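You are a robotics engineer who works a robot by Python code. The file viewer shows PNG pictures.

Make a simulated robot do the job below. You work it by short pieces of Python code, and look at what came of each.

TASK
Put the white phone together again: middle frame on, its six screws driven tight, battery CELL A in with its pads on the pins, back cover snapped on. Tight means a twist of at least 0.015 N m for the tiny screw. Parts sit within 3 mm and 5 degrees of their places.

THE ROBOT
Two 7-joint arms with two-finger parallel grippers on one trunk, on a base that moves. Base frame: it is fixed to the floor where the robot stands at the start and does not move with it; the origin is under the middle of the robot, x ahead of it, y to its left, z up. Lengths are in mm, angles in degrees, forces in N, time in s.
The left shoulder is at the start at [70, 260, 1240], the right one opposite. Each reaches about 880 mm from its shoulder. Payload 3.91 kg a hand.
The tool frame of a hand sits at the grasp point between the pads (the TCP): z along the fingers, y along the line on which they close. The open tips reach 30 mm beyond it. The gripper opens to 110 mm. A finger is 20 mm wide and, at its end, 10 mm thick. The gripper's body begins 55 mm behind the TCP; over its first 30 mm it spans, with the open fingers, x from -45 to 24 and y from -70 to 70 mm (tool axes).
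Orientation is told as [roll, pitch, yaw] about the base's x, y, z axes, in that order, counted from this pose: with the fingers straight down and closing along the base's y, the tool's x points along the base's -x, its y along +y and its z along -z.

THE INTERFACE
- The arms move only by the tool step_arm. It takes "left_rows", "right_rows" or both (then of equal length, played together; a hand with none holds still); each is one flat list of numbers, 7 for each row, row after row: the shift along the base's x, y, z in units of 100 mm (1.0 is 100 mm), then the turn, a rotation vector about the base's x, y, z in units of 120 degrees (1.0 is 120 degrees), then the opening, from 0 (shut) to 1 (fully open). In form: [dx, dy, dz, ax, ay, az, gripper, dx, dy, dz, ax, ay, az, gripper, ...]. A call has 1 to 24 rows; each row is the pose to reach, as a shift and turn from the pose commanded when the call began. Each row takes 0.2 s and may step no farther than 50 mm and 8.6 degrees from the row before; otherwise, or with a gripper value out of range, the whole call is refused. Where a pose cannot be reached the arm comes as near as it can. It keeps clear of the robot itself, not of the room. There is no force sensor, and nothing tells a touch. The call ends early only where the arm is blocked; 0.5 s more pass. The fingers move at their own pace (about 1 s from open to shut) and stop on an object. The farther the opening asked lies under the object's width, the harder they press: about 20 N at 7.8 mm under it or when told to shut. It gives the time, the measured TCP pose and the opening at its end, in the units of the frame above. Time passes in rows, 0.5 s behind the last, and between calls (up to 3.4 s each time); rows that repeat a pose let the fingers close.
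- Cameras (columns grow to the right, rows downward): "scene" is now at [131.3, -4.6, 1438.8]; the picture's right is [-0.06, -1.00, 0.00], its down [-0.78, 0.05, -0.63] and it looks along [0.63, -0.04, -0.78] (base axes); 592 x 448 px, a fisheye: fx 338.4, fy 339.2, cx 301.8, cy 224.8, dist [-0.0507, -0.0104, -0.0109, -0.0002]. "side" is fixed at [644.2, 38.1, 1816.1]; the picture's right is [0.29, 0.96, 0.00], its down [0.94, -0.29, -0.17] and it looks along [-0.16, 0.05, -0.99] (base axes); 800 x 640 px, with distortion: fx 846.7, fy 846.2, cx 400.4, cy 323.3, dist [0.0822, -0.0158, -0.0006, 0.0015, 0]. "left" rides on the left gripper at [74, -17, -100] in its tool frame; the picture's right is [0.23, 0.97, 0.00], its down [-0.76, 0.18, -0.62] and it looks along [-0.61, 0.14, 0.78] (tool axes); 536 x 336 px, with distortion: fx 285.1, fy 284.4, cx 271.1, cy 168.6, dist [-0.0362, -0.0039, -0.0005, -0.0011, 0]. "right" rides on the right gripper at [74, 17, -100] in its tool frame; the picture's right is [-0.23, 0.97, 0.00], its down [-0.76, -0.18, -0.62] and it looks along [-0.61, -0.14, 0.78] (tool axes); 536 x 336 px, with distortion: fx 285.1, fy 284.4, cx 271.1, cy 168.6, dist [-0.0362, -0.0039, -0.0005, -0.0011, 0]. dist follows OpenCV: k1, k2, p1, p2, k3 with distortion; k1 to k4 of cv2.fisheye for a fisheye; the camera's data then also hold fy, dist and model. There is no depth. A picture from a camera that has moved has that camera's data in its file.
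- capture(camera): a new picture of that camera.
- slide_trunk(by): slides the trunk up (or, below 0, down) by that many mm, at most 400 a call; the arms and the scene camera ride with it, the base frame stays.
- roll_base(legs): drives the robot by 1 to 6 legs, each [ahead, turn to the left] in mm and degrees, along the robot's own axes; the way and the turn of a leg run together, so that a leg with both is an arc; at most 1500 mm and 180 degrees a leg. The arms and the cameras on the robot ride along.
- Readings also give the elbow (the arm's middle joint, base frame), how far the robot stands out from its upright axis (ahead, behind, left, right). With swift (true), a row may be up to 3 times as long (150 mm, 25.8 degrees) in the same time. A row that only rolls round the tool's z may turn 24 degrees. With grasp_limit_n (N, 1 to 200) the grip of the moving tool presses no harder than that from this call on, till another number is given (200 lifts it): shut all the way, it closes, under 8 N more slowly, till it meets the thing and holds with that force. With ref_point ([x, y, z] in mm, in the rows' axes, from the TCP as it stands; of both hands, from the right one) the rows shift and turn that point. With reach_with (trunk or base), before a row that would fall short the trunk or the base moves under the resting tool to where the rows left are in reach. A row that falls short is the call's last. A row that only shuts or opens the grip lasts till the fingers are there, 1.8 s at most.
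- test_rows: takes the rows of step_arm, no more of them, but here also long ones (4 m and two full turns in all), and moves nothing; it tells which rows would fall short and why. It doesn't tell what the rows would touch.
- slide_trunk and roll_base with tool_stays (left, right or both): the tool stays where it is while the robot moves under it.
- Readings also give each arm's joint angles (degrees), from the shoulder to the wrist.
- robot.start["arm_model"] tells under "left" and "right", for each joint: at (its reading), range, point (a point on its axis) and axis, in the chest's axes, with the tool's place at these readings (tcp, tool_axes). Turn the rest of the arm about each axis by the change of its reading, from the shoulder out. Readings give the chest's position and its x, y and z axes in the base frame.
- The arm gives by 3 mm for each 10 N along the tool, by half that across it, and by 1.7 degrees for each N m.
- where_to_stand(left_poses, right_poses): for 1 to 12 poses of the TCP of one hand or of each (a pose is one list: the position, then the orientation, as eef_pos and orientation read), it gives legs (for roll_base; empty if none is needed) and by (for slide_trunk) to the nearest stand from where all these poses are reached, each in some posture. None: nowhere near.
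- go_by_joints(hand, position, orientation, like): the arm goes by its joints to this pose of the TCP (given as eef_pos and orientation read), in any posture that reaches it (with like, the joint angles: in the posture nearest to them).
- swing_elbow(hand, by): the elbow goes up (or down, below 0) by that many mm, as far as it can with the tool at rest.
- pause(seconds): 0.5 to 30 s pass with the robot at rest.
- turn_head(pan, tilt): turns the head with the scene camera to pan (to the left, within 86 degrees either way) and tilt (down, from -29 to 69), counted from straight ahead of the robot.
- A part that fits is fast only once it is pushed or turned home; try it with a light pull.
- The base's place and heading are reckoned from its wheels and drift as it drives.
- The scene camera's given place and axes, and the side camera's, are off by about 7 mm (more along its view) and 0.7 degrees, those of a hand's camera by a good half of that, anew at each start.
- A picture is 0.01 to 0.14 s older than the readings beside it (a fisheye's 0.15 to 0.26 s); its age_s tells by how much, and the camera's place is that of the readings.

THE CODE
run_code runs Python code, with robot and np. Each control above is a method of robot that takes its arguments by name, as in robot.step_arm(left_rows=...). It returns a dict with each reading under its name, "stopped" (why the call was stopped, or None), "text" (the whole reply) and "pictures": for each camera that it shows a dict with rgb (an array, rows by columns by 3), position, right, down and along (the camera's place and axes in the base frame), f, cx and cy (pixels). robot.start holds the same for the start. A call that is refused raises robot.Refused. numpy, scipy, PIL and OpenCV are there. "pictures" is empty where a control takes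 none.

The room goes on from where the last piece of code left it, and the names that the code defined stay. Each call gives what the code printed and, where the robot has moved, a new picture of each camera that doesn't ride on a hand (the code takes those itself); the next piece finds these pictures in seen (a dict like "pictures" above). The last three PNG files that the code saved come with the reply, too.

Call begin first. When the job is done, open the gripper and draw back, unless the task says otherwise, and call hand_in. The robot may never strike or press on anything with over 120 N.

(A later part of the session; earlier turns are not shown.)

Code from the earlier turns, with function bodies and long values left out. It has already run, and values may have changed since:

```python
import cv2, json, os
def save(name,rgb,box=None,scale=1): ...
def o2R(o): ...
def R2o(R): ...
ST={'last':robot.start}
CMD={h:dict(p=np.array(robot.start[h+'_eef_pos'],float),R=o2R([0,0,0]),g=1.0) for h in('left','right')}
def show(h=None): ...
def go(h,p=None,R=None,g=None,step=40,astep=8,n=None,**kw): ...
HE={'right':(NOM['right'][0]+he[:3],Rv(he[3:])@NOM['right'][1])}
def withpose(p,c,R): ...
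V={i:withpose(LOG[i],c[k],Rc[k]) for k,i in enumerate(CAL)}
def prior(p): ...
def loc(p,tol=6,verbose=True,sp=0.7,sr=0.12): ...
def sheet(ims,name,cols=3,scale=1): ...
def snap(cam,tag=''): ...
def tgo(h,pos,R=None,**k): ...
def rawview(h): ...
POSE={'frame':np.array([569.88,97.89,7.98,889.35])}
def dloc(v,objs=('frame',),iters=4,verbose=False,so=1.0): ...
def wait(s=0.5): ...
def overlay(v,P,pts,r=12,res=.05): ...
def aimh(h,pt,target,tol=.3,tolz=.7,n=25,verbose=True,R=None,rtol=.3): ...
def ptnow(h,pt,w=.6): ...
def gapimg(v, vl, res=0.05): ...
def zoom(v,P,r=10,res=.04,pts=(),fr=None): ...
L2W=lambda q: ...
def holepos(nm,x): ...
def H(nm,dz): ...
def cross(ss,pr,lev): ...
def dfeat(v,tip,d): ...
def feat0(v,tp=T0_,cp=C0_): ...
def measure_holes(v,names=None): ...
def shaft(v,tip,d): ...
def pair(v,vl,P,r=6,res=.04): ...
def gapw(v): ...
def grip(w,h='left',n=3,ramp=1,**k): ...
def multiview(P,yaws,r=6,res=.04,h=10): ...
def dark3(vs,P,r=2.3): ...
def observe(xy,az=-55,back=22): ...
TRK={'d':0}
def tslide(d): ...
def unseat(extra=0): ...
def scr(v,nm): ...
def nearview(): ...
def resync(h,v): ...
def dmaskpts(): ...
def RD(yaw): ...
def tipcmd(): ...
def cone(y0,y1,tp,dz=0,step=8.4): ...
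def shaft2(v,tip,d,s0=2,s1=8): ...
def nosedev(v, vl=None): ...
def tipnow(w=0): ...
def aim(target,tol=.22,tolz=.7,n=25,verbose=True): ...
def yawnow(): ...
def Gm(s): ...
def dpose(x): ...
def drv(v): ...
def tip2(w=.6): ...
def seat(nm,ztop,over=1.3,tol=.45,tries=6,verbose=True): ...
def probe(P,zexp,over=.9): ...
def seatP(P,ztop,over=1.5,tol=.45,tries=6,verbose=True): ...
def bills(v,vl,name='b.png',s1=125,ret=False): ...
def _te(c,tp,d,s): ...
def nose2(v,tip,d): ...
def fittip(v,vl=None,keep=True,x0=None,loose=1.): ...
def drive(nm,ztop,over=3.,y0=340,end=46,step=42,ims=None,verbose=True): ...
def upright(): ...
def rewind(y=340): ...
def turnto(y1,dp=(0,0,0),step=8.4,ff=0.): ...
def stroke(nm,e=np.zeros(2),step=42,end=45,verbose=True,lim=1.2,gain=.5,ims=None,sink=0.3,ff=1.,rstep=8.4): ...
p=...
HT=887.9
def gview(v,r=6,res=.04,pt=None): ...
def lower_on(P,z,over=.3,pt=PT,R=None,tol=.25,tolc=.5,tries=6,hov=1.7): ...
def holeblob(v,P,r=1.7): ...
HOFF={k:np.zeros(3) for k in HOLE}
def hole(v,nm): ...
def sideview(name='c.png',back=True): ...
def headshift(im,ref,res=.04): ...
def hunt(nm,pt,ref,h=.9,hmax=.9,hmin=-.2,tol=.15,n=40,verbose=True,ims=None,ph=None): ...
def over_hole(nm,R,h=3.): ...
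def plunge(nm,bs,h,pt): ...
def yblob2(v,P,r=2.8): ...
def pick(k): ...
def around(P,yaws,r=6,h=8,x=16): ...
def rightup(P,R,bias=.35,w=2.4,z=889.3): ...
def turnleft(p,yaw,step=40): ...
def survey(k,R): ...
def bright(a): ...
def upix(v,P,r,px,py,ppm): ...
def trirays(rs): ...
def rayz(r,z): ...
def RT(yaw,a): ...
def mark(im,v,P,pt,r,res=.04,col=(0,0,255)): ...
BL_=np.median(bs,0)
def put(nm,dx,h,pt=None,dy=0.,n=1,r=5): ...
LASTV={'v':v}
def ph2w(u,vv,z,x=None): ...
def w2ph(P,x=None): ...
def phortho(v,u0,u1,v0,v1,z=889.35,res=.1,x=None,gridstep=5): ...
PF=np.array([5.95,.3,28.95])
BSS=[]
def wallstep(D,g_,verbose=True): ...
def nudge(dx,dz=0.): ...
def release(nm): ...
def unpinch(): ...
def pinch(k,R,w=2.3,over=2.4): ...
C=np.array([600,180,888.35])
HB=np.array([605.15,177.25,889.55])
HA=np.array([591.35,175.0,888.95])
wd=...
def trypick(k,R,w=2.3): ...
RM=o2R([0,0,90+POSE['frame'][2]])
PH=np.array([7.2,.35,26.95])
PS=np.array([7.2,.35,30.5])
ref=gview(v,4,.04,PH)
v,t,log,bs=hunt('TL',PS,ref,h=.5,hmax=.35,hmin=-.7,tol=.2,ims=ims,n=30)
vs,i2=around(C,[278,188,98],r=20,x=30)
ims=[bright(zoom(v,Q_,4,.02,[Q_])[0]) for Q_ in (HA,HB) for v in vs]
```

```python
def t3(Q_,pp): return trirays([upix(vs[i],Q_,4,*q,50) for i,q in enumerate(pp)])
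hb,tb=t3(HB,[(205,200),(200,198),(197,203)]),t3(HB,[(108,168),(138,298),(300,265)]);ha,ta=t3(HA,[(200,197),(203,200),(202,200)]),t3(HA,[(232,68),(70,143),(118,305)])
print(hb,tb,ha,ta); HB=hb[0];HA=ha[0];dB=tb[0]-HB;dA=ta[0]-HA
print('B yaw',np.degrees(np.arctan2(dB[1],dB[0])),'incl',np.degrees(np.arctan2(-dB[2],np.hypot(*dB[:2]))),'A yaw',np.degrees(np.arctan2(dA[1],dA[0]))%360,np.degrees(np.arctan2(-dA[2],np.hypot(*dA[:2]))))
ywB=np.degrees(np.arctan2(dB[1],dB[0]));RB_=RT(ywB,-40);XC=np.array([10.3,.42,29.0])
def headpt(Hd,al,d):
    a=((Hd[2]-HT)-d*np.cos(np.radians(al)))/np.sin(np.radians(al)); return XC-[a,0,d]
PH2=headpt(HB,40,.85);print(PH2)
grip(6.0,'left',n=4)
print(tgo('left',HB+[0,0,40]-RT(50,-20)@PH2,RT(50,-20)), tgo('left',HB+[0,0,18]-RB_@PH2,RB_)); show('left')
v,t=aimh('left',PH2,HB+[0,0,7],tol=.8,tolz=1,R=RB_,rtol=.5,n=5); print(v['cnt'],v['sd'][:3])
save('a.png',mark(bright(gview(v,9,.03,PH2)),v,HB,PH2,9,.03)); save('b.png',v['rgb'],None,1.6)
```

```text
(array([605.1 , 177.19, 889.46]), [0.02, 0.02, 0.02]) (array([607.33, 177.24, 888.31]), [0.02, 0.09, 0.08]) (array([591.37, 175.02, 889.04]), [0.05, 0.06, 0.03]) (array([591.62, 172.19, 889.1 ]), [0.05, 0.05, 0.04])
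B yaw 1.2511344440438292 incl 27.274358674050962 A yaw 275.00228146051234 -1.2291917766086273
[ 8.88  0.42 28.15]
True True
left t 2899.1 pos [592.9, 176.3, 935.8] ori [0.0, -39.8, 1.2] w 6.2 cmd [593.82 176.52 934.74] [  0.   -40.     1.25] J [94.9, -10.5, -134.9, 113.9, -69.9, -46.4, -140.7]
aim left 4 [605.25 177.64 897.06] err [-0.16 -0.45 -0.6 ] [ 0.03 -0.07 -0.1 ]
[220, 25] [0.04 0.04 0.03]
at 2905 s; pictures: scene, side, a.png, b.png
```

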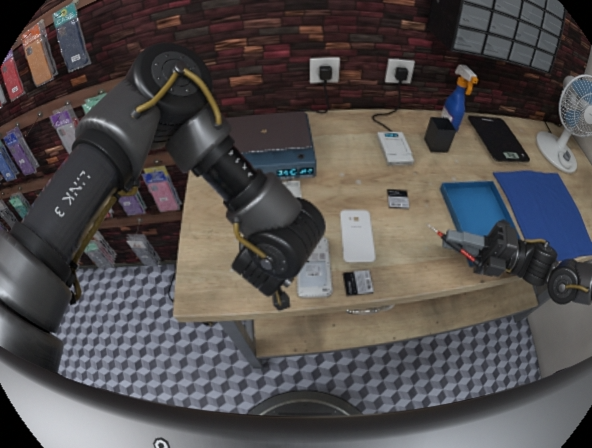

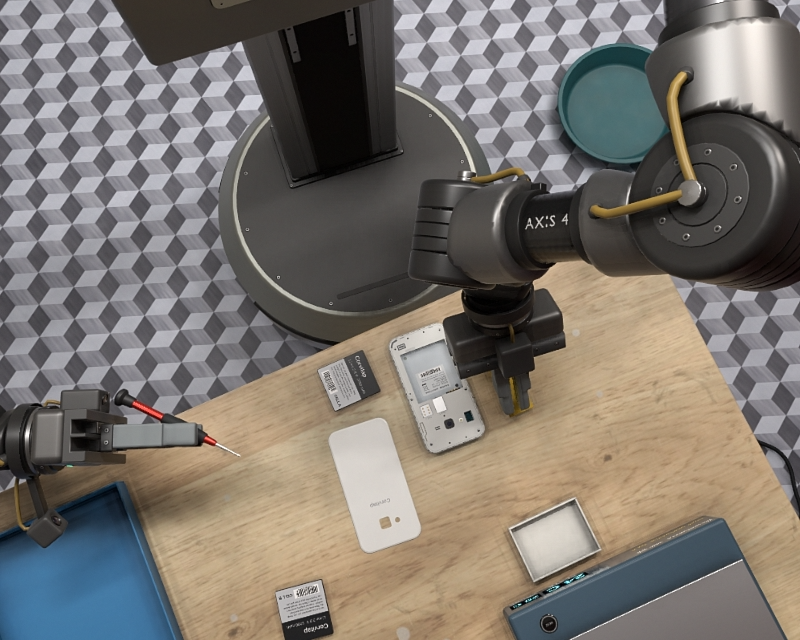

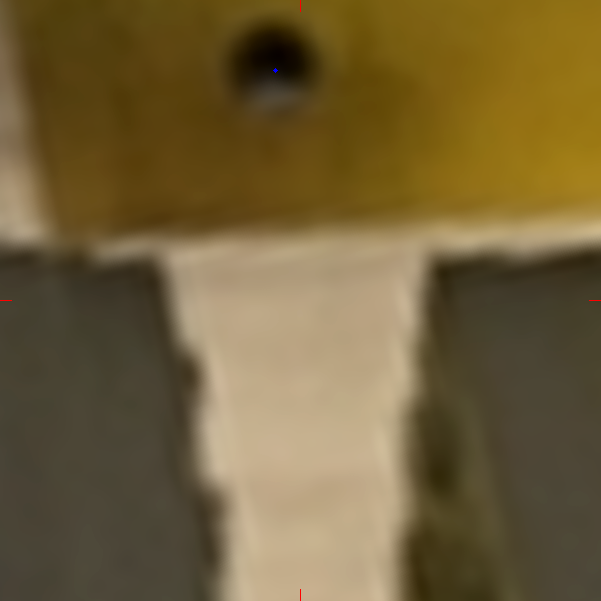

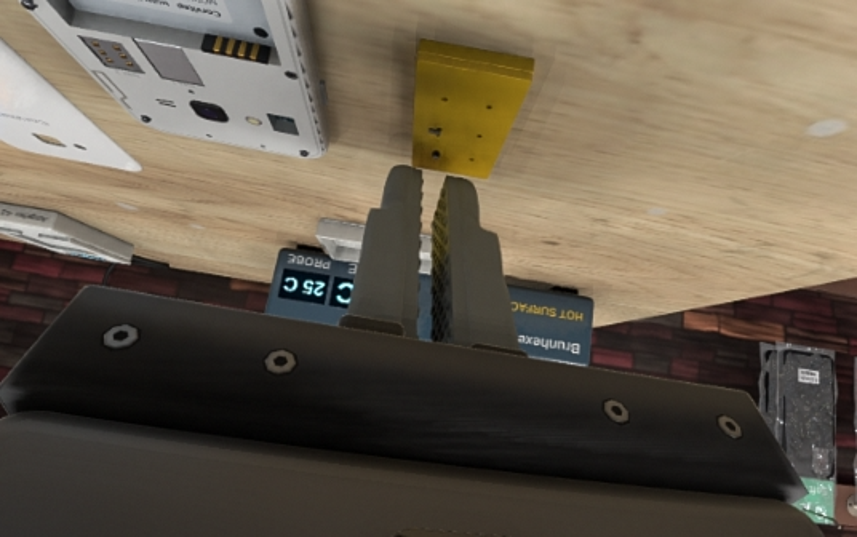

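```python
def cornerdown(Hd,PH2,over=2.0,tries=8):
    for k in range(tries):
        v,t=aimh('left',PH2,Hd+[0,0,1.8],tol=.25,tolz=.6,n=20,verbose=False)
        tslide(Hd[2]-over-t[2]); v,t=ptnow('left',PH2); q=v['R'].T@(Hd-v['p']); print('head in tool',q,t-Hd)
        if abs(q[1]-PH2[1])<.45 and np.hypot(q[0]-PH2[0],q[2]-PH2[2])<.35: break
        tslide(-TRK['d'])
    return v,q
v,q=cornerdown(HB,PH2); ims=[mark(bright(gview(v,5,.04,PH2)),v,HB,PH2,5)]
wd=grip(2.3,'left',n=5,grasp_limit_n=3); v,t=ptnow('left',PH2); print('pinch',wd,v['R'].T@(HB-v['p'])); ims.append(mark(bright(gview(v,5,.04,PH2)),v,HB,PH2,5))
sheet(ims,'a.png',2,1.6)
```

```text
head in tool [ 4.73  0.7  29.24] [-3.87 -0.38 -1.84]
head in tool [ 9.29  0.11 28.01] [0.39 0.32 0.16]
Traceback (most recent call last):
  File "code189", line 8, in <module>
    v,q=cornerdown(HB,PH2); ims=[mark(bright(gview(v,5,.04,PH2)),v,HB,PH2,5)]
        ~~~~~~~~~~^^^^^^^^
  File "code189", line 3, in cornerdown
    v,t=aimh('left',PH2,Hd+[0,0,1.8],tol=.25,tolz=.6,n=20,verbose=False)
        ~~~~^^^^^^^^^^^^^^^^^^^^^^^^^^^^^^^^^^^^^^^^^^^^^^^^^^^^^^^^^^^^
  File "code69", line 5, in aimh
    wait(.6);v=dlook(h);t=v['p']+v['R']@pt;g=target(v) if callable(target) else np.array(target,float);e=g-t
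               ~~~~~^^^
  File "code51", line 3, in dlook
    p=snap(h); v=loc(p,verbose=False); return dloc(v,**k)
                                              ~~~~^^^^^^^
ValueError: not enough values to unpack (expected 3, got 0)
at 2964 s; pictures: scene, side
```

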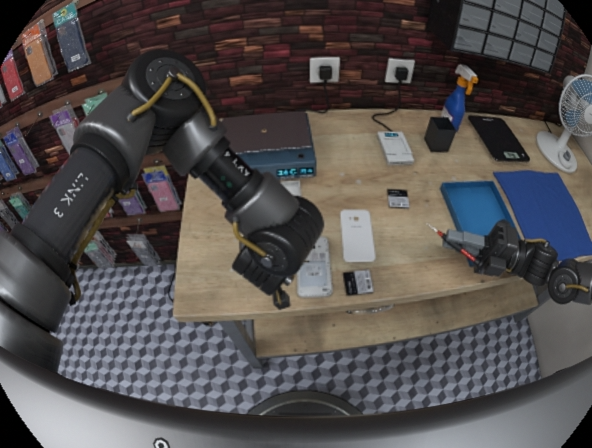

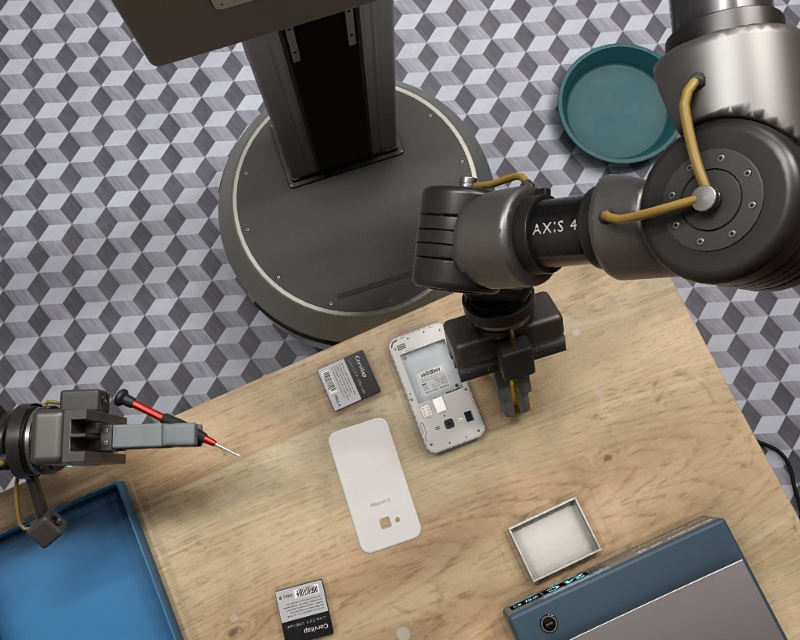

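```python
print(TRK); go('left',CMD['left']['p']+[0,0,8],step=4); tslide(-TRK['d']) if abs(TRK['d'])>1e-6 else None
wait(.6); show('left')
ks=[k for k in sorted(V) if V[k]['cam']=='left'][-60:]
for k in ks:
    a=V[k]; tp,tR,_=prior(a); print(k,a['p']+a['R']@PH2-HB,a['p']-tp,a.get('cnt'),a.get('n'))
vr_=rawview('left'); save('b.png',vr_['rgb'],(180,40,380,180),5)
```

```text
{'d': np.float64(0.0)}
left t 2965.3 pos [594.1, 176.5, 927.9] ori [0.0, -39.9, 0.9] w 6.2 cmd [594.37 177.77 928.17] [  0.03 -40.03   0.78] J [92.8, -8.9, -133.7, 113.0, -70.8, -47.9, -142.8]
2279 [-7.95 25.97  8.56] [ 0.99  1.77 -0.13] [162, 4] 257
2280 [ 2.58  0.68 19.51] [ 3.39 -0.7   0.99] [247, 24] 45
2281 [-3.05  0.16  3.71] [ 2.15 -0.3  -0.36] [4, 2] 0
2282 [1.78 0.09 9.09] [3.08 0.   1.07] [223, 24] 7
2283 [0.82 0.82 7.9 ] [ 3.45 -0.97  0.76] [222, 27] 33
2284 [0.16 0.45 7.6 ] [ 3.12 -0.96  0.87] [220, 25] 4
2285 [0.18 0.47 7.62] [ 3.14 -0.95  0.88] [223, 27] 8
2286 [-0.67 -0.18  0.98] [ 3.41 -0.18  0.51] [206, 26] 16
2287 [-0.54 -0.33  1.87] [ 3.32 -0.25  1.01] [206, 23] 5
2288 [-3.27  0.01 -0.79] [ 1.56 -0.41 -0.02] [4, 0] 0
2289 [ 2.18 -0.77  3.91] [ 3.29 -0.42  0.68] [215, 27] 28
2290 [ 0.35 -0.41  2.66] [ 2.77 -0.34  1.15] [211, 23] 12
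2291 [ 0.39 -0.38  2.69] [ 2.79 -0.33  1.11] [213, 25] 14
2292 [ 0.38 -0.37  2.69] [ 2.79 -0.37  1.11] [214, 23] 13
2293 [0.52 0.44 1.51] [ 3.41 -0.66  0.93] [209, 25] 17
2294 [-0.33  0.19  2.39] [ 3.37 -0.24  1.07] [208, 25] 19
2295 [-1.13 -0.4   1.1 ] [ 3.88 -0.49  1.32] [206, 23] 8
2296 [-1.11 -0.36  1.11] [ 3.89 -0.51  1.33] [203, 22] 4
2297 [-2.49  0.46 -1.03] [ 1.5  -0.66 -0.09] [4, 0] 0
2298 [-1.67 -0.08  1.85] [ 1.61 -0.61 -0.3 ] [6, 1] 1
2299 [-1.83 -2.19  2.6 ] [ 1.41 -1.51  0.16] [9, 0] 1
2300 [3.61 2.11 3.47] [3.45 0.62 0.41] [212, 26] 24
2301 [-2.26 -0.91  0.34] [ 1.61 -0.62  0.52] [5, 1] 1
2302 [ 0.05  0.52 -0.33] [ 1.72 -0.2  -0.27] [4, 1] 1
2303 [3.1  0.22 4.44] [ 3.1  -0.53  1.19] [211, 27] 18
2304 [1.51 0.42 2.31] [ 2.95 -0.33  0.88] [212, 26] 26
2305 [-4.07 -0.38 -0.74] [ 1.26 -0.47  0.26] [7, 1] 0
2306 [-3.87 -0.38 -1.84] [ 1.35 -0.56  0.31] [4, 2] 0
2307 [-4.7  -1.28 -0.44] [ 0.84 -0.8  -0.32] [6, 1] 0
2308 [5.05 0.85 4.81] [ 3.27 -0.61  1.18] [214, 26] 11
2309 [2.1  0.34 2.65] [ 2.89 -0.77  0.9 ] [216, 26] 23
2310 [1.27 0.06 1.51] [ 3.29 -0.6   1.12] [209, 25] 28
2311 [-0.   0.2  2.8] [3.79 0.11 0.92] [217, 23] 12
2312 [-0.03  0.25  2.74] [3.79 0.04 0.94] [210, 25] 7
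2313 [-4.86 -0.16 -1.03] [ 0.9  -0.84  0.18] [3, 2] 0
2314 [ 0.1   1.13 -0.78] [ 2.05 -0.37 -0.63] [5, 0] 0
2315 [ 1.93 -0.8   3.67] [ 3.66 -0.44  1.01] [212, 25] 13
2316 [ 1.01 -0.01  2.49] [ 3.36 -0.34  1.31] [214, 25] 12
2317 [-4.92 -0.06 -0.31] [ 1.37 -0.44 -0.  ] [5, 0] 0
2318 [ 0.12 -1.95  1.66] [ 1.56 -1.09  0.04] [5, 2] 0
2319 [2.91 1.8  3.55] [ 3.41 -0.09  0.55] [211, 25] 15
2320 [0.67 0.06 2.73] [ 3.48 -0.21  1.04] [206, 18] 1
2321 [-4.51 -1.45  1.28] [ 0.88 -1.01  0.38] [6, 2] 0
2322 [3.86 1.09 2.65] [ 3.38 -0.19  0.95] [207, 25] 15
2323 [-3.91 -1.56 -1.05] [ 0.98 -0.53 -0.17] [4, 2] 0
2324 [ 1.5  -0.36  1.46] [ 1.8  -1.22  0.28] [5, 1] 2
2325 [3.08 0.13 3.04] [ 3.2  -0.42  1.04] [210, 26] 11
2326 [ 1.17 -0.24  1.87] [ 3.23 -0.66  0.8 ] [210, 25] 20
2327 [0.43 0.58 2.78] [ 3.37 -0.45  1.51] [210, 25] 7
2328 [0.39 0.32 0.16] [3.23 0.03 1.19] [201, 23] 3
2329 [-4.26 -0.66  0.52] [ 1.25 -1.09  0.55] [4, 1] 0
2330 [0.53 0.76 1.17] [ 1.16 -0.31 -0.16] [5, 1] 0
2331 [4.36 1.63 3.87] [3.13 0.13 1.16] [208, 25] 3
2332 [-3.73 -2.07  1.28] [ 1.32 -1.21  0.35] [5, 1] 0
2333 [5.06 2.   2.62] [ 3.21 -0.34  1.34] [215, 25] 8
2334 [-2.2  -0.63 -0.57] [ 1.78 -0.66 -0.11] [3, 1] 0
2335 [3.74 0.12 4.38] [ 3.81 -0.39  0.77] [213, 27] 20
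2336 [ 1.32 -0.43  2.64] [ 2.8  -0.01  0.84] [213, 24] 23
2337 [-2.14 -1.52 -1.3 ] [ 1.66 -0.67 -0.28] [3, 2] 0
2338 [ 0.36 -0.23  0.41] [ 2.43 -0.84 -0.3 ] None 2
at 2965 s; pictures: scene, side, b.png
```

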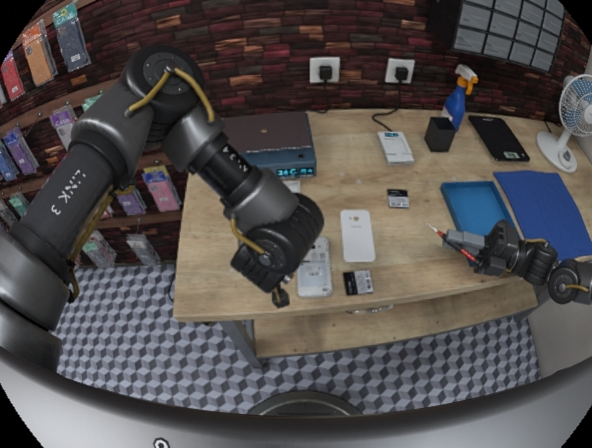

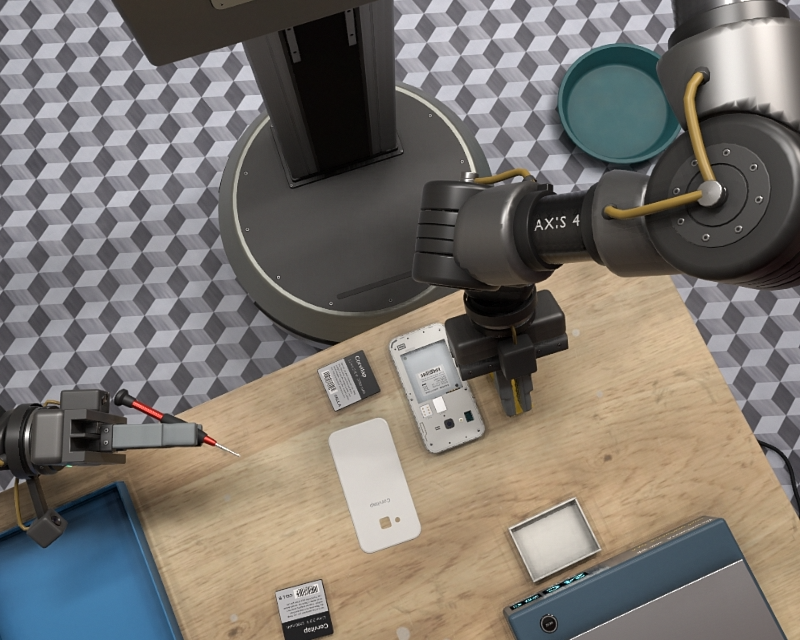

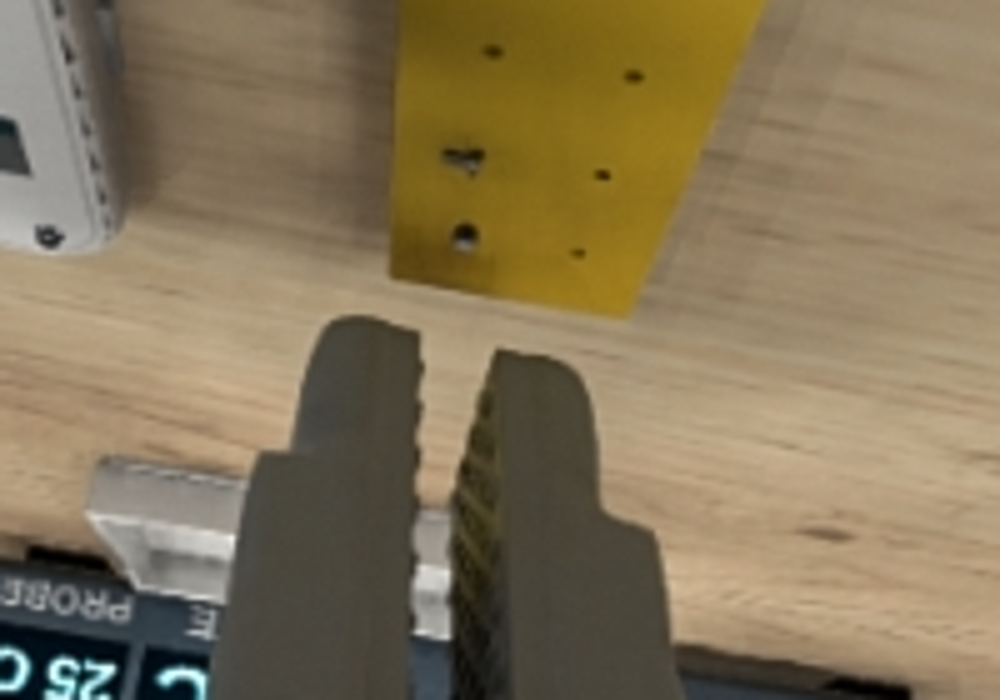

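```python
LB={}
def goodv(v): return v is not None and v.get('cnt') and v['cnt'][0]>=45
def dlook(h,**k):
    p=snap(h);tp,tR,_=prior(p);t,Rh=HE[h];best=None
    def from_(dp,dR):
        R=dR@tR; return withpose(p,tp+dp+R@t,R@Rh)
    def run(v):
        try: return dloc(v,**k)
        except (ValueError,np.linalg.LinAlgError): return None
    v0=loc(p,verbose=False);c=[v0] if v0['n']>=40 else []
    if h in LB: c.append(from_(*LB[h]))
    if v0['n']<40: c.append(v0)
    if h in LB: c+=[from_(LB[h][0]+d,LB[h][1]) for d in np.vstack([np.eye(3),-np.eye(3)])*.8]
    for v in c:
        o=run(v)
        if o is not None and (best is None or o['cnt'][0]>best['cnt'][0]): best=o
        if goodv(best): break
    if not goodv(best): raise RuntimeError('no fix %s'%(best['cnt'] if best else None))
    LB[h]=(best['p']-tp,best['R']@tR.T);V[best['id']]=best;return best
a=V[2336];tp,tR,_=prior(a);LB['left']=(a['p']-tp,a['R']@tR.T)
v,t=ptnow('left',PH2);print(t-HB,v['cnt']); resync('left',v)
im=mark(bright(gview(v,14,.04,PH2)),v,HB,PH2,14); save('b.png',im)
v,t=aimh('left',PH2,HB+[0,0,4],tol=.5,tolz=1,R=RB_,rtol=.5,n=6); save('a.png',mark(bright(gview(v,7,.03,PH2)),v,HB,PH2,7,.03))
```

```text
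[ 2.71  1.43 11.23] [148, 15]
aim left 2 [604.97 176.74 893.75] err [ 0.13  0.45 -0.29] [ 0.02 -0.05 -0.1 ]
at 2969 s; pictures: scene, side, b.png, a.png
```

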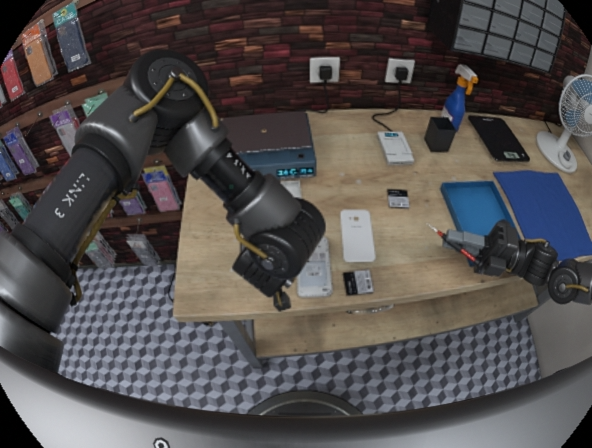

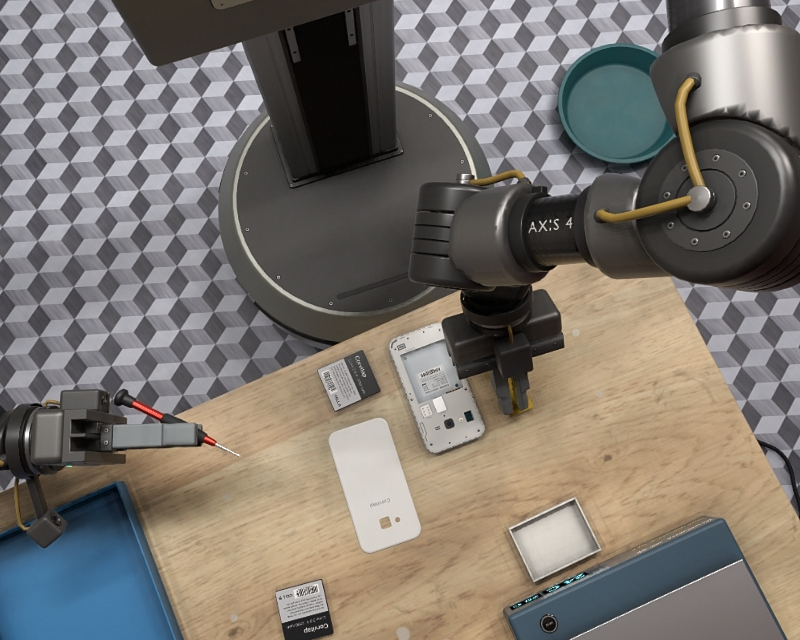

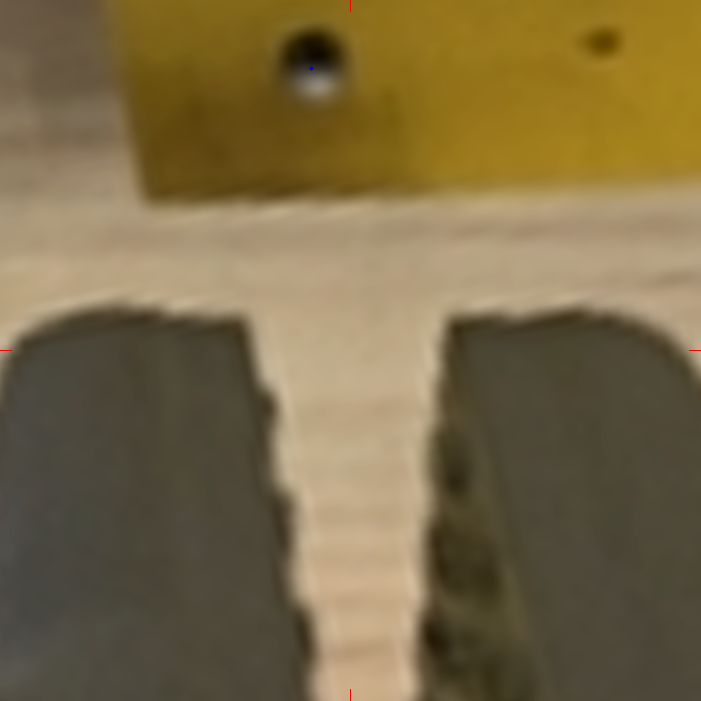

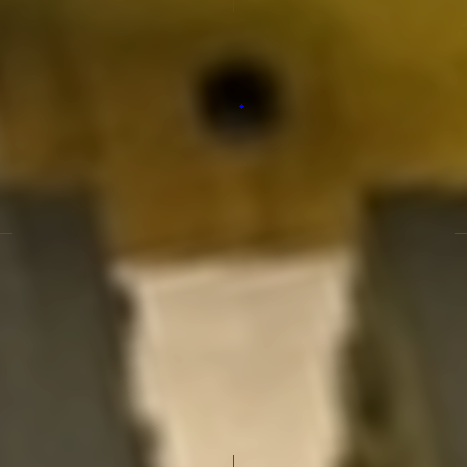

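```python
PH2=np.array([8.85,.42,28.25])
v,q=cornerdown(HB,PH2); ims=[mark(bright(gview(v,5,.04,PH2)),v,HB,PH2,5)]
wd=grip(2.3,'left',n=5,grasp_limit_n=3); v,t=ptnow('left',PH2); print('pinch',wd,v['R'].T@(HB-v['p'])); ims.append(mark(bright(gview(v,5,.04,PH2)),v,HB,PH2,5))
sheet(ims,'a.png',2,1.6)
```

```text
head in tool [ 8.73 -0.3  28.52] [-0.28  0.71  0.12]
head in tool [ 9.04 -0.17 28.23] [0.14 0.59 0.1 ]
head in tool [ 8.9   0.87 28.38] [-0.03 -0.45  0.13]
head in tool [ 9.15  0.82 28.17] [ 0.29 -0.39  0.13]
pinch 2.4 [ 9.02  1.05 28.26]
at 3011 s; pictures: scene, side, a.png
```

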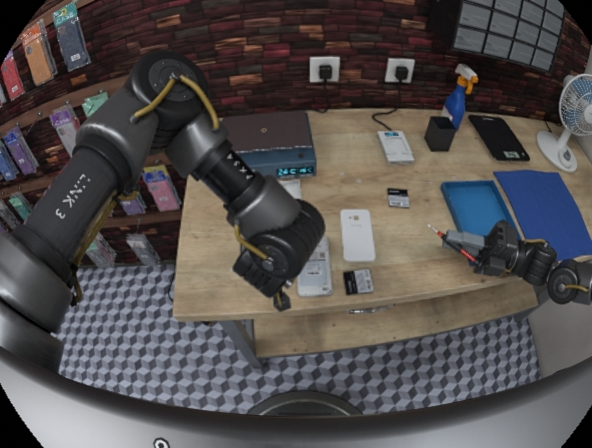

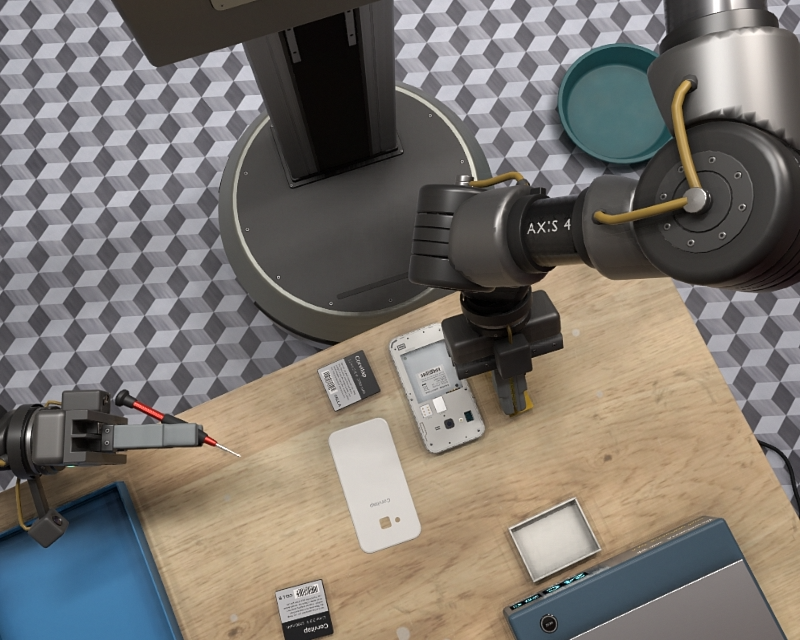

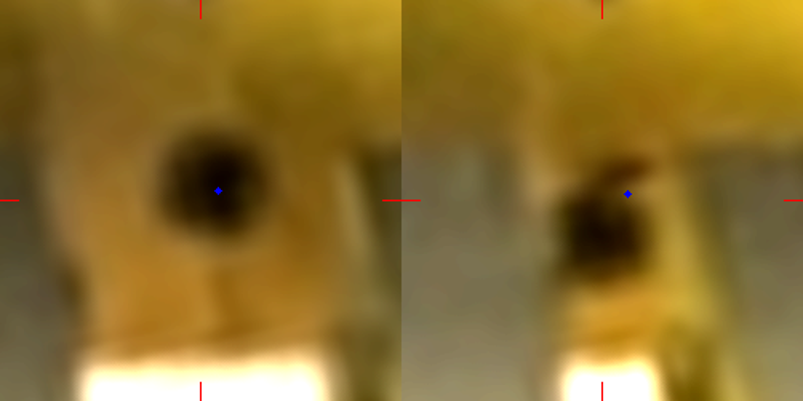

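```python
tslide(7); v,t=ptnow('left',PH2); print(ST['last']['left_width']); save('a.png',bright(gview(v,7,.03,PH2)))
assert ST['last']['left_width']>2.25
go('left',CMD['left']['p']+[0,0,12],step=4); tslide(-TRK['d'])
print(tgo('left',HB+[0,0,30]-RT(50,-20)@PH2,RT(50,-20),step=15,astep=6))
PH=np.array([8.2,.33,27.8]); vl,vr=sideview()
```

```text
2.7
True
at 3029 s; pictures: scene, side, a.png, c.png
```

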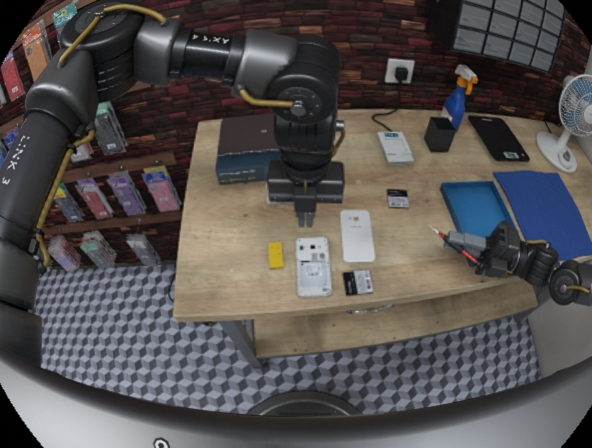

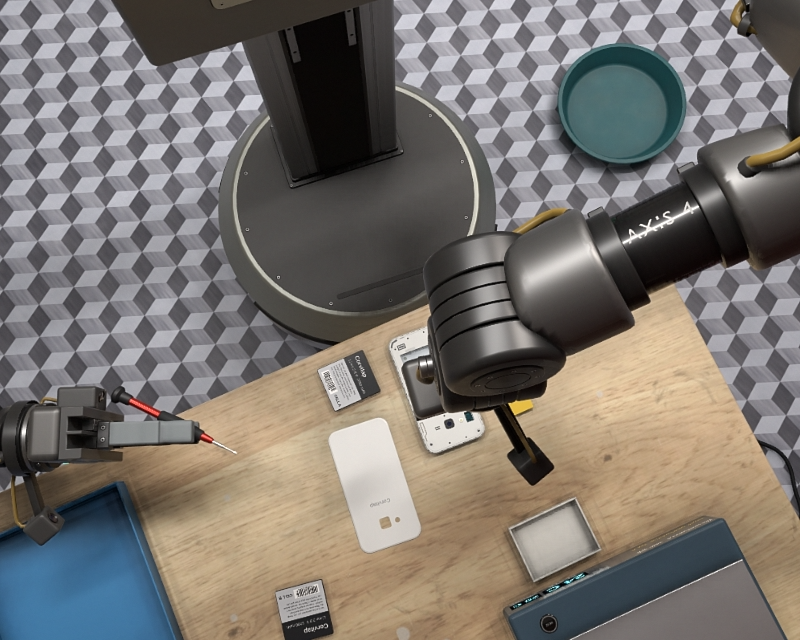

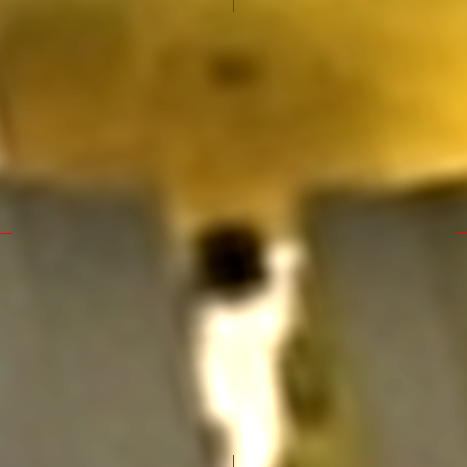

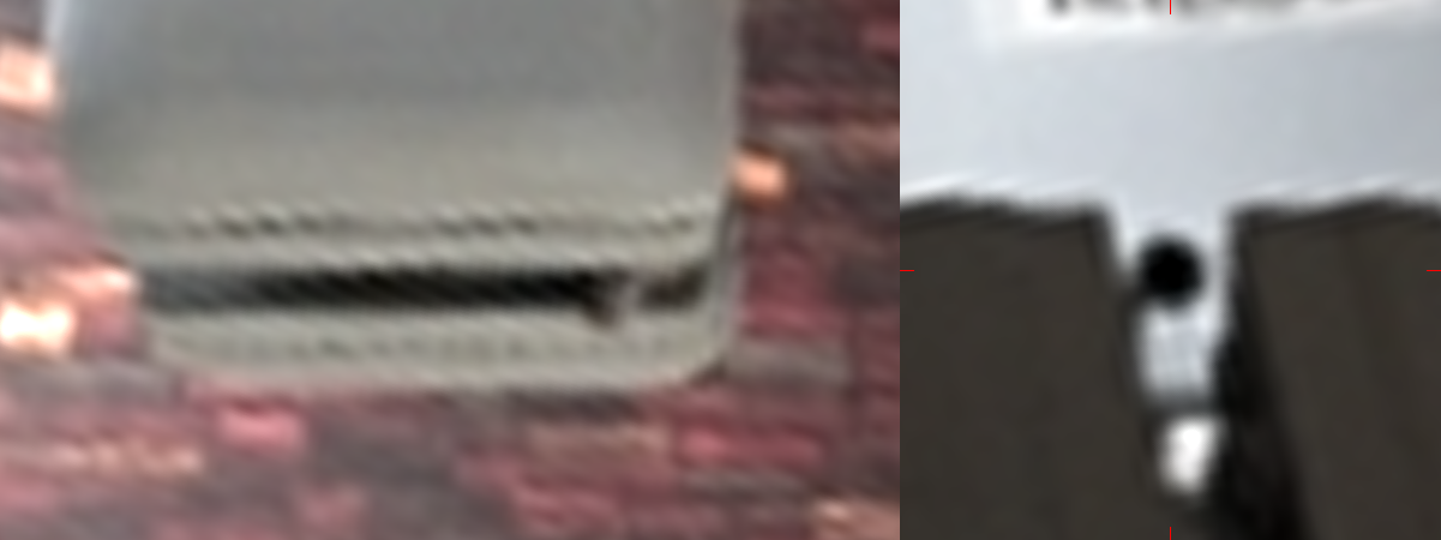

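```python
import inspect
print(PF,BSS[-6:],RM,R2o(RM),XC,BL_)
```

```text
[ 5.95  0.3  28.95] [array([-1.47, -5.85, 28.96]), array([-0.65, -6.39, 28.88]), array([-0.69, -6.88, 29.36]), array([-0.83, -6.4 , 29.14]), array([-1.04, -6.3 , 29.15]), array([-1.08, -5.7 , 29.14])] [[ 0.08 -1.    0.  ]
 [-1.   -0.08  0.  ]
 [ 0.    0.   -1.  ]] [ 0.    0.   94.72] [10.3   0.42 29.  ] [-0.62 -8.54 30.27]
at 3029 s; pictures: none, as the robot has not moved
```

```python
PS=np.array([7.3,.35,30.1]); RM=o2R([0,0,90+POSE['frame'][2]]); HOFF['BL']=RM@[.25,0,0]
v,t=over_hole('BL',RM); LASTV['v']=v; POSE['frame']=v['obj']['frame'].copy()
ref=gview(v,4,.04,PH)
sheet([mark(bright(gview(v,6,.04,PH)),v,hole(v,'BL'),PH,6), cv2.resize(v['rgb'],(480,301))],'a.png',2,1.5); print(ST['last']['left_width'],POSE['frame'])
```

```text
Traceback (most recent call last):
  File "code196", line 2, in <module>
    v,t=over_hole('BL',RM); LASTV['v']=v; POSE['frame']=v['obj']['frame'].copy()
        ~~~~~~~~~^^^^^^^^^
  File "code145", line 22, in over_hole
    v,t=aimh('left',PS,lambda v:hole(v,nm)+[0,0,7],tol=1,tolz=1,R=R,rtol=.4,n=5)
        ~~~~^^^^^^^^^^^^^^^^^^^^^^^^^^^^^^^^^^^^^^^^^^^^^^^^^^^^^^^^^^^^^^^^^^^^
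  File "code69", line 5, in aimh
    wait(.6);v=dlook(h);t=v['p']+v['R']@pt;g=target(v) if callable(target) else np.array(target,float);e=g-t
               ~~~~~^^^
  File "code191", line 18, in dlook
    if not goodv(best): raise RuntimeError('no fix %s'%(best['cnt'] if best else None))
                        ^^^^^^^^^^^^^^^^^^^^^^^^^^^^^^^^^^^^^^^^^^^^^^^^^^^^^^^^^^^^^^^
RuntimeError: no fix [38, 24]
at 3035 s; pictures: scene, side
```

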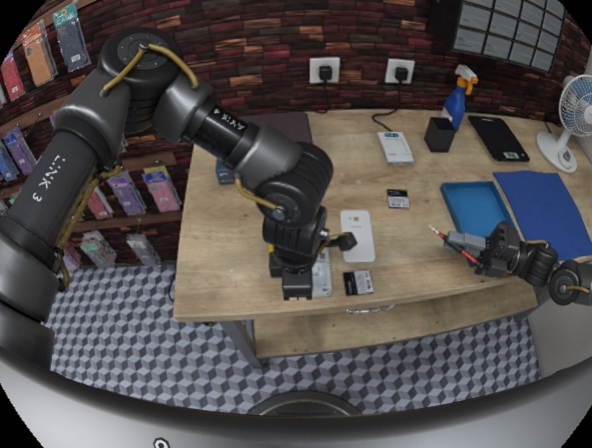

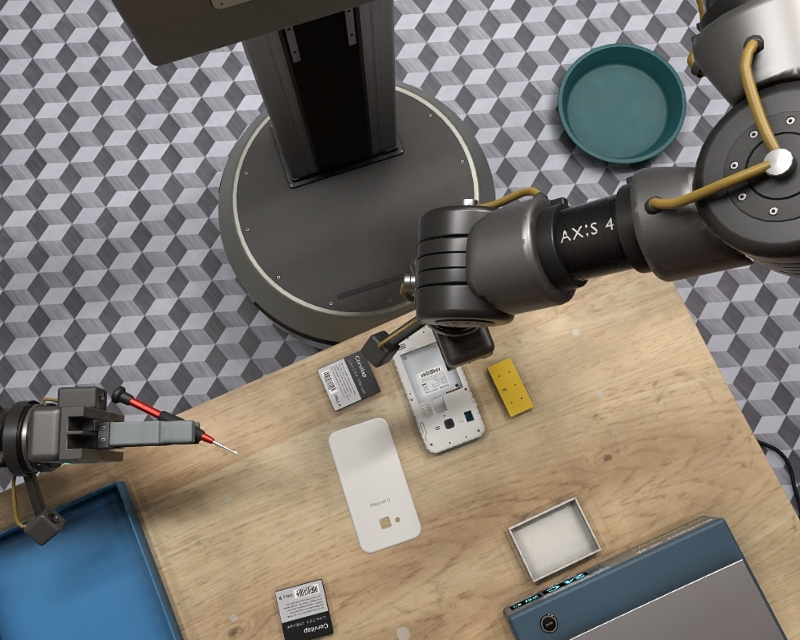

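```python
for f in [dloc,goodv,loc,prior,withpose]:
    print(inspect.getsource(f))
p=snap('left'); save('a.png',p['rgb'],None,2); print(CMD['left']['p'],LB.keys())
```

```text
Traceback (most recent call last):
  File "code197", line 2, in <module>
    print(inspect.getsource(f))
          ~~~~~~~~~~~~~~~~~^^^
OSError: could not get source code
at 3035 s; pictures: none, as the robot has not moved
```

```python
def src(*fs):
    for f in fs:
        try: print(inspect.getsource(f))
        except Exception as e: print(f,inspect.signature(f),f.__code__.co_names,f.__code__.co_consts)
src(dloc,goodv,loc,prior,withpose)
p=snap('left'); save('a.png',p['rgb'],None,2); print(CMD['left']['p'],LB.keys())
```

```text
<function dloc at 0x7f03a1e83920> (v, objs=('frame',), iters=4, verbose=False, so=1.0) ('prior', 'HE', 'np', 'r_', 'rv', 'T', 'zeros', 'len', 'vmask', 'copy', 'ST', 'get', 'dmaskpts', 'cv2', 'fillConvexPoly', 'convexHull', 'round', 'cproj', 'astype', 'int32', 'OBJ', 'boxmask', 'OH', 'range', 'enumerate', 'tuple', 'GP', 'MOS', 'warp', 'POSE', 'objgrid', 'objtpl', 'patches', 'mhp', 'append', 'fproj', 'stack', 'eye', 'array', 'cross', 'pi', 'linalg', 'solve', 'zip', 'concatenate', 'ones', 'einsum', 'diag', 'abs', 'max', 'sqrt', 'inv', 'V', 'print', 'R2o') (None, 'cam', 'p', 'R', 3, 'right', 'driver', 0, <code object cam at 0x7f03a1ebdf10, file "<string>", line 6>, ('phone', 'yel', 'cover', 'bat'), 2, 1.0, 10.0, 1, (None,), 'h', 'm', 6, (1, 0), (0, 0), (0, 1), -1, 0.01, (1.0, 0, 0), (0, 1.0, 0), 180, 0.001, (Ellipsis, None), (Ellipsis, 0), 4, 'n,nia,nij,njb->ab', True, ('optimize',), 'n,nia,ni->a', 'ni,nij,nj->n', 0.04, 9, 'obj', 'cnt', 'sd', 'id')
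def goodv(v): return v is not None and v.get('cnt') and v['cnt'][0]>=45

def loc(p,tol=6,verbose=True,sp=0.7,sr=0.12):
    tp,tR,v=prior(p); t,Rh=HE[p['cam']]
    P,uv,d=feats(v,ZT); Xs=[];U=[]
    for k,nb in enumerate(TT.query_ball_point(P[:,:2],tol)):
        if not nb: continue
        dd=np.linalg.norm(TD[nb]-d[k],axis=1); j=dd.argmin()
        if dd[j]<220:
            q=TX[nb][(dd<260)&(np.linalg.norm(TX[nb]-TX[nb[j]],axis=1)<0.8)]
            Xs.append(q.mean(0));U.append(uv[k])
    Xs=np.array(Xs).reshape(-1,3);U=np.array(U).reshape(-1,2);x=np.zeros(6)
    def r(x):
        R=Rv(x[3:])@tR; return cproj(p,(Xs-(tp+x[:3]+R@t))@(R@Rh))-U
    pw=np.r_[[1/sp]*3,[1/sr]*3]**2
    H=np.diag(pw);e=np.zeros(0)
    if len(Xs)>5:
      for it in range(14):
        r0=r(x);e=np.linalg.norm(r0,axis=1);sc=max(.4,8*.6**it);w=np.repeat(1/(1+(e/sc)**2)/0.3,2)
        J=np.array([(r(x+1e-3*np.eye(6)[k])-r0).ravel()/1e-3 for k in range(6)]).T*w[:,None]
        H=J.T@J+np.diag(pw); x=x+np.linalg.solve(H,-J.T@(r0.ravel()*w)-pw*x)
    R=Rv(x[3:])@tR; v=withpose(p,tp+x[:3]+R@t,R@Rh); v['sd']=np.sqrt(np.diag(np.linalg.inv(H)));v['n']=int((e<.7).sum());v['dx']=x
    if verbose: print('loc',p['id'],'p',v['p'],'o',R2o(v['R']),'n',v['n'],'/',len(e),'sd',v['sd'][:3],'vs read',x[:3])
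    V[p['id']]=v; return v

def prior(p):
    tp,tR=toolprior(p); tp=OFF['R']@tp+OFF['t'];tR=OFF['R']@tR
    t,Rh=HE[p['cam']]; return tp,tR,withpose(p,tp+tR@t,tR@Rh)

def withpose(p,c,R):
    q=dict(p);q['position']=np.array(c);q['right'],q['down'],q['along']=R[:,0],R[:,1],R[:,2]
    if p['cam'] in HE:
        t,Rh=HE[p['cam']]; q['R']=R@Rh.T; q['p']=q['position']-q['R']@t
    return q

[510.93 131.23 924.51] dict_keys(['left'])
at 3035 s; pictures: a.png
```

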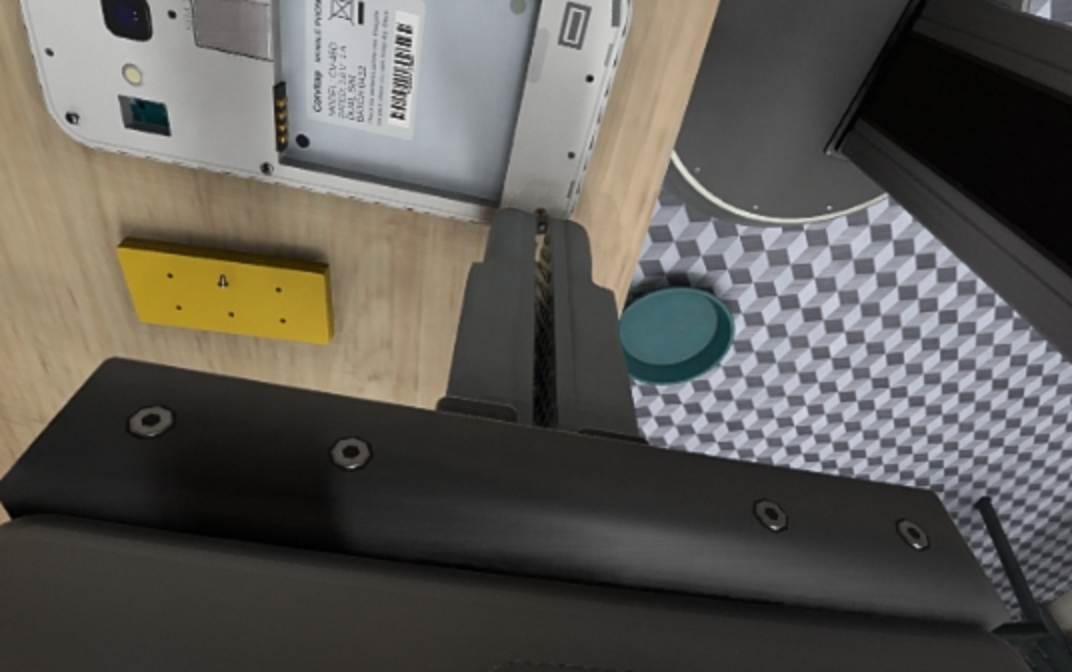

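```python
def goodv(v): return v is not None and v.get('cnt') and (v['cnt'][0]>=45 or (v['cnt'][0]>=28 and sum(v['cnt'])>=52))
for i in range(3):
    v=dlook('left'); print(v['p'],R2o(v['R']),v['cnt'],v['sd'],v['obj']['frame'], v['R'].T@(v['p']+v['R']@PS-hole(v,'BL')))
save('a.png',phortho(v,-70,70,-40,40,res=.15),None,1.2)
```

```text
[508.13 130.72 926.04] [ 0.44  0.05 94.39] [36, 24] [0.06 0.15 0.12 0.06 0.05 0.04 0.06 0.09 0.05] [568.42 102.3    4.57 889.35] [ 0.11  0.28 -7.4 ]
[508.14 130.7  926.03] [ 0.45  0.04 94.4 ] [37, 24] [0.07 0.15 0.12 0.06 0.05 0.04 0.06 0.09 0.05] [568.44 102.3    4.59 889.35] [ 0.1   0.28 -7.4 ]
[508.16 130.7  926.02] [ 0.45  0.03 94.41] [38, 24] [0.07 0.15 0.12 0.06 0.05 0.04 0.06 0.09 0.05] [568.46 102.3    4.6  889.35] [ 0.1   0.28 -7.39]
at 3035 s; pictures: a.png
```

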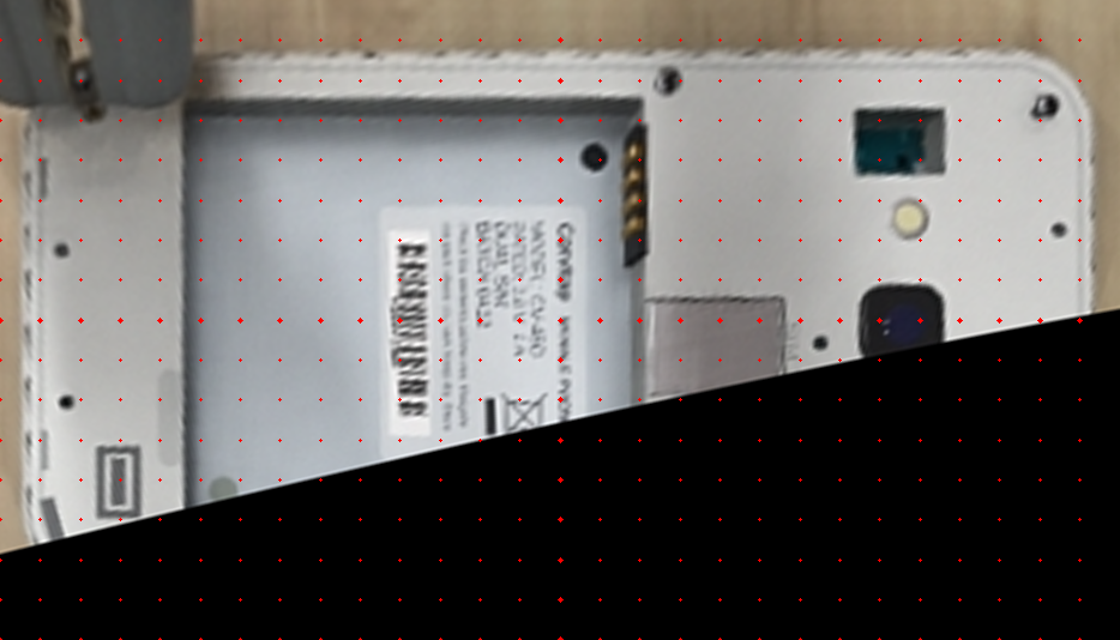

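```python
ims=[mark(bright(gview(v,8,.04,PH)),v,hole(v,'BL'),PH,8)]
go('left',CMD['left']['p']-RM[:,0]*5); v,t=ptnow('left',PS); z_=zoom(v,holepos('BL',v['obj']['frame']),4,.02,[holepos('BL',v['obj']['frame'])])[0]; ims.append(bright(z_))
ims.append(bright(phortho(v,-62.2,-54.2,22.2,30.2,res=.02,gridstep=1)))
print(v['cnt'],v['obj']['frame'],[a.shape for a in ims])
sheet([cv2.resize(a,(400,400)) for a in ims],'a.png',3,1.1)
```

```text
[45, 20] [568.42 102.28   4.58 889.35] [(401, 401, 3), (401, 401, 3), (400, 400, 3)]
at 3036 s; pictures: scene, side, a.png
```

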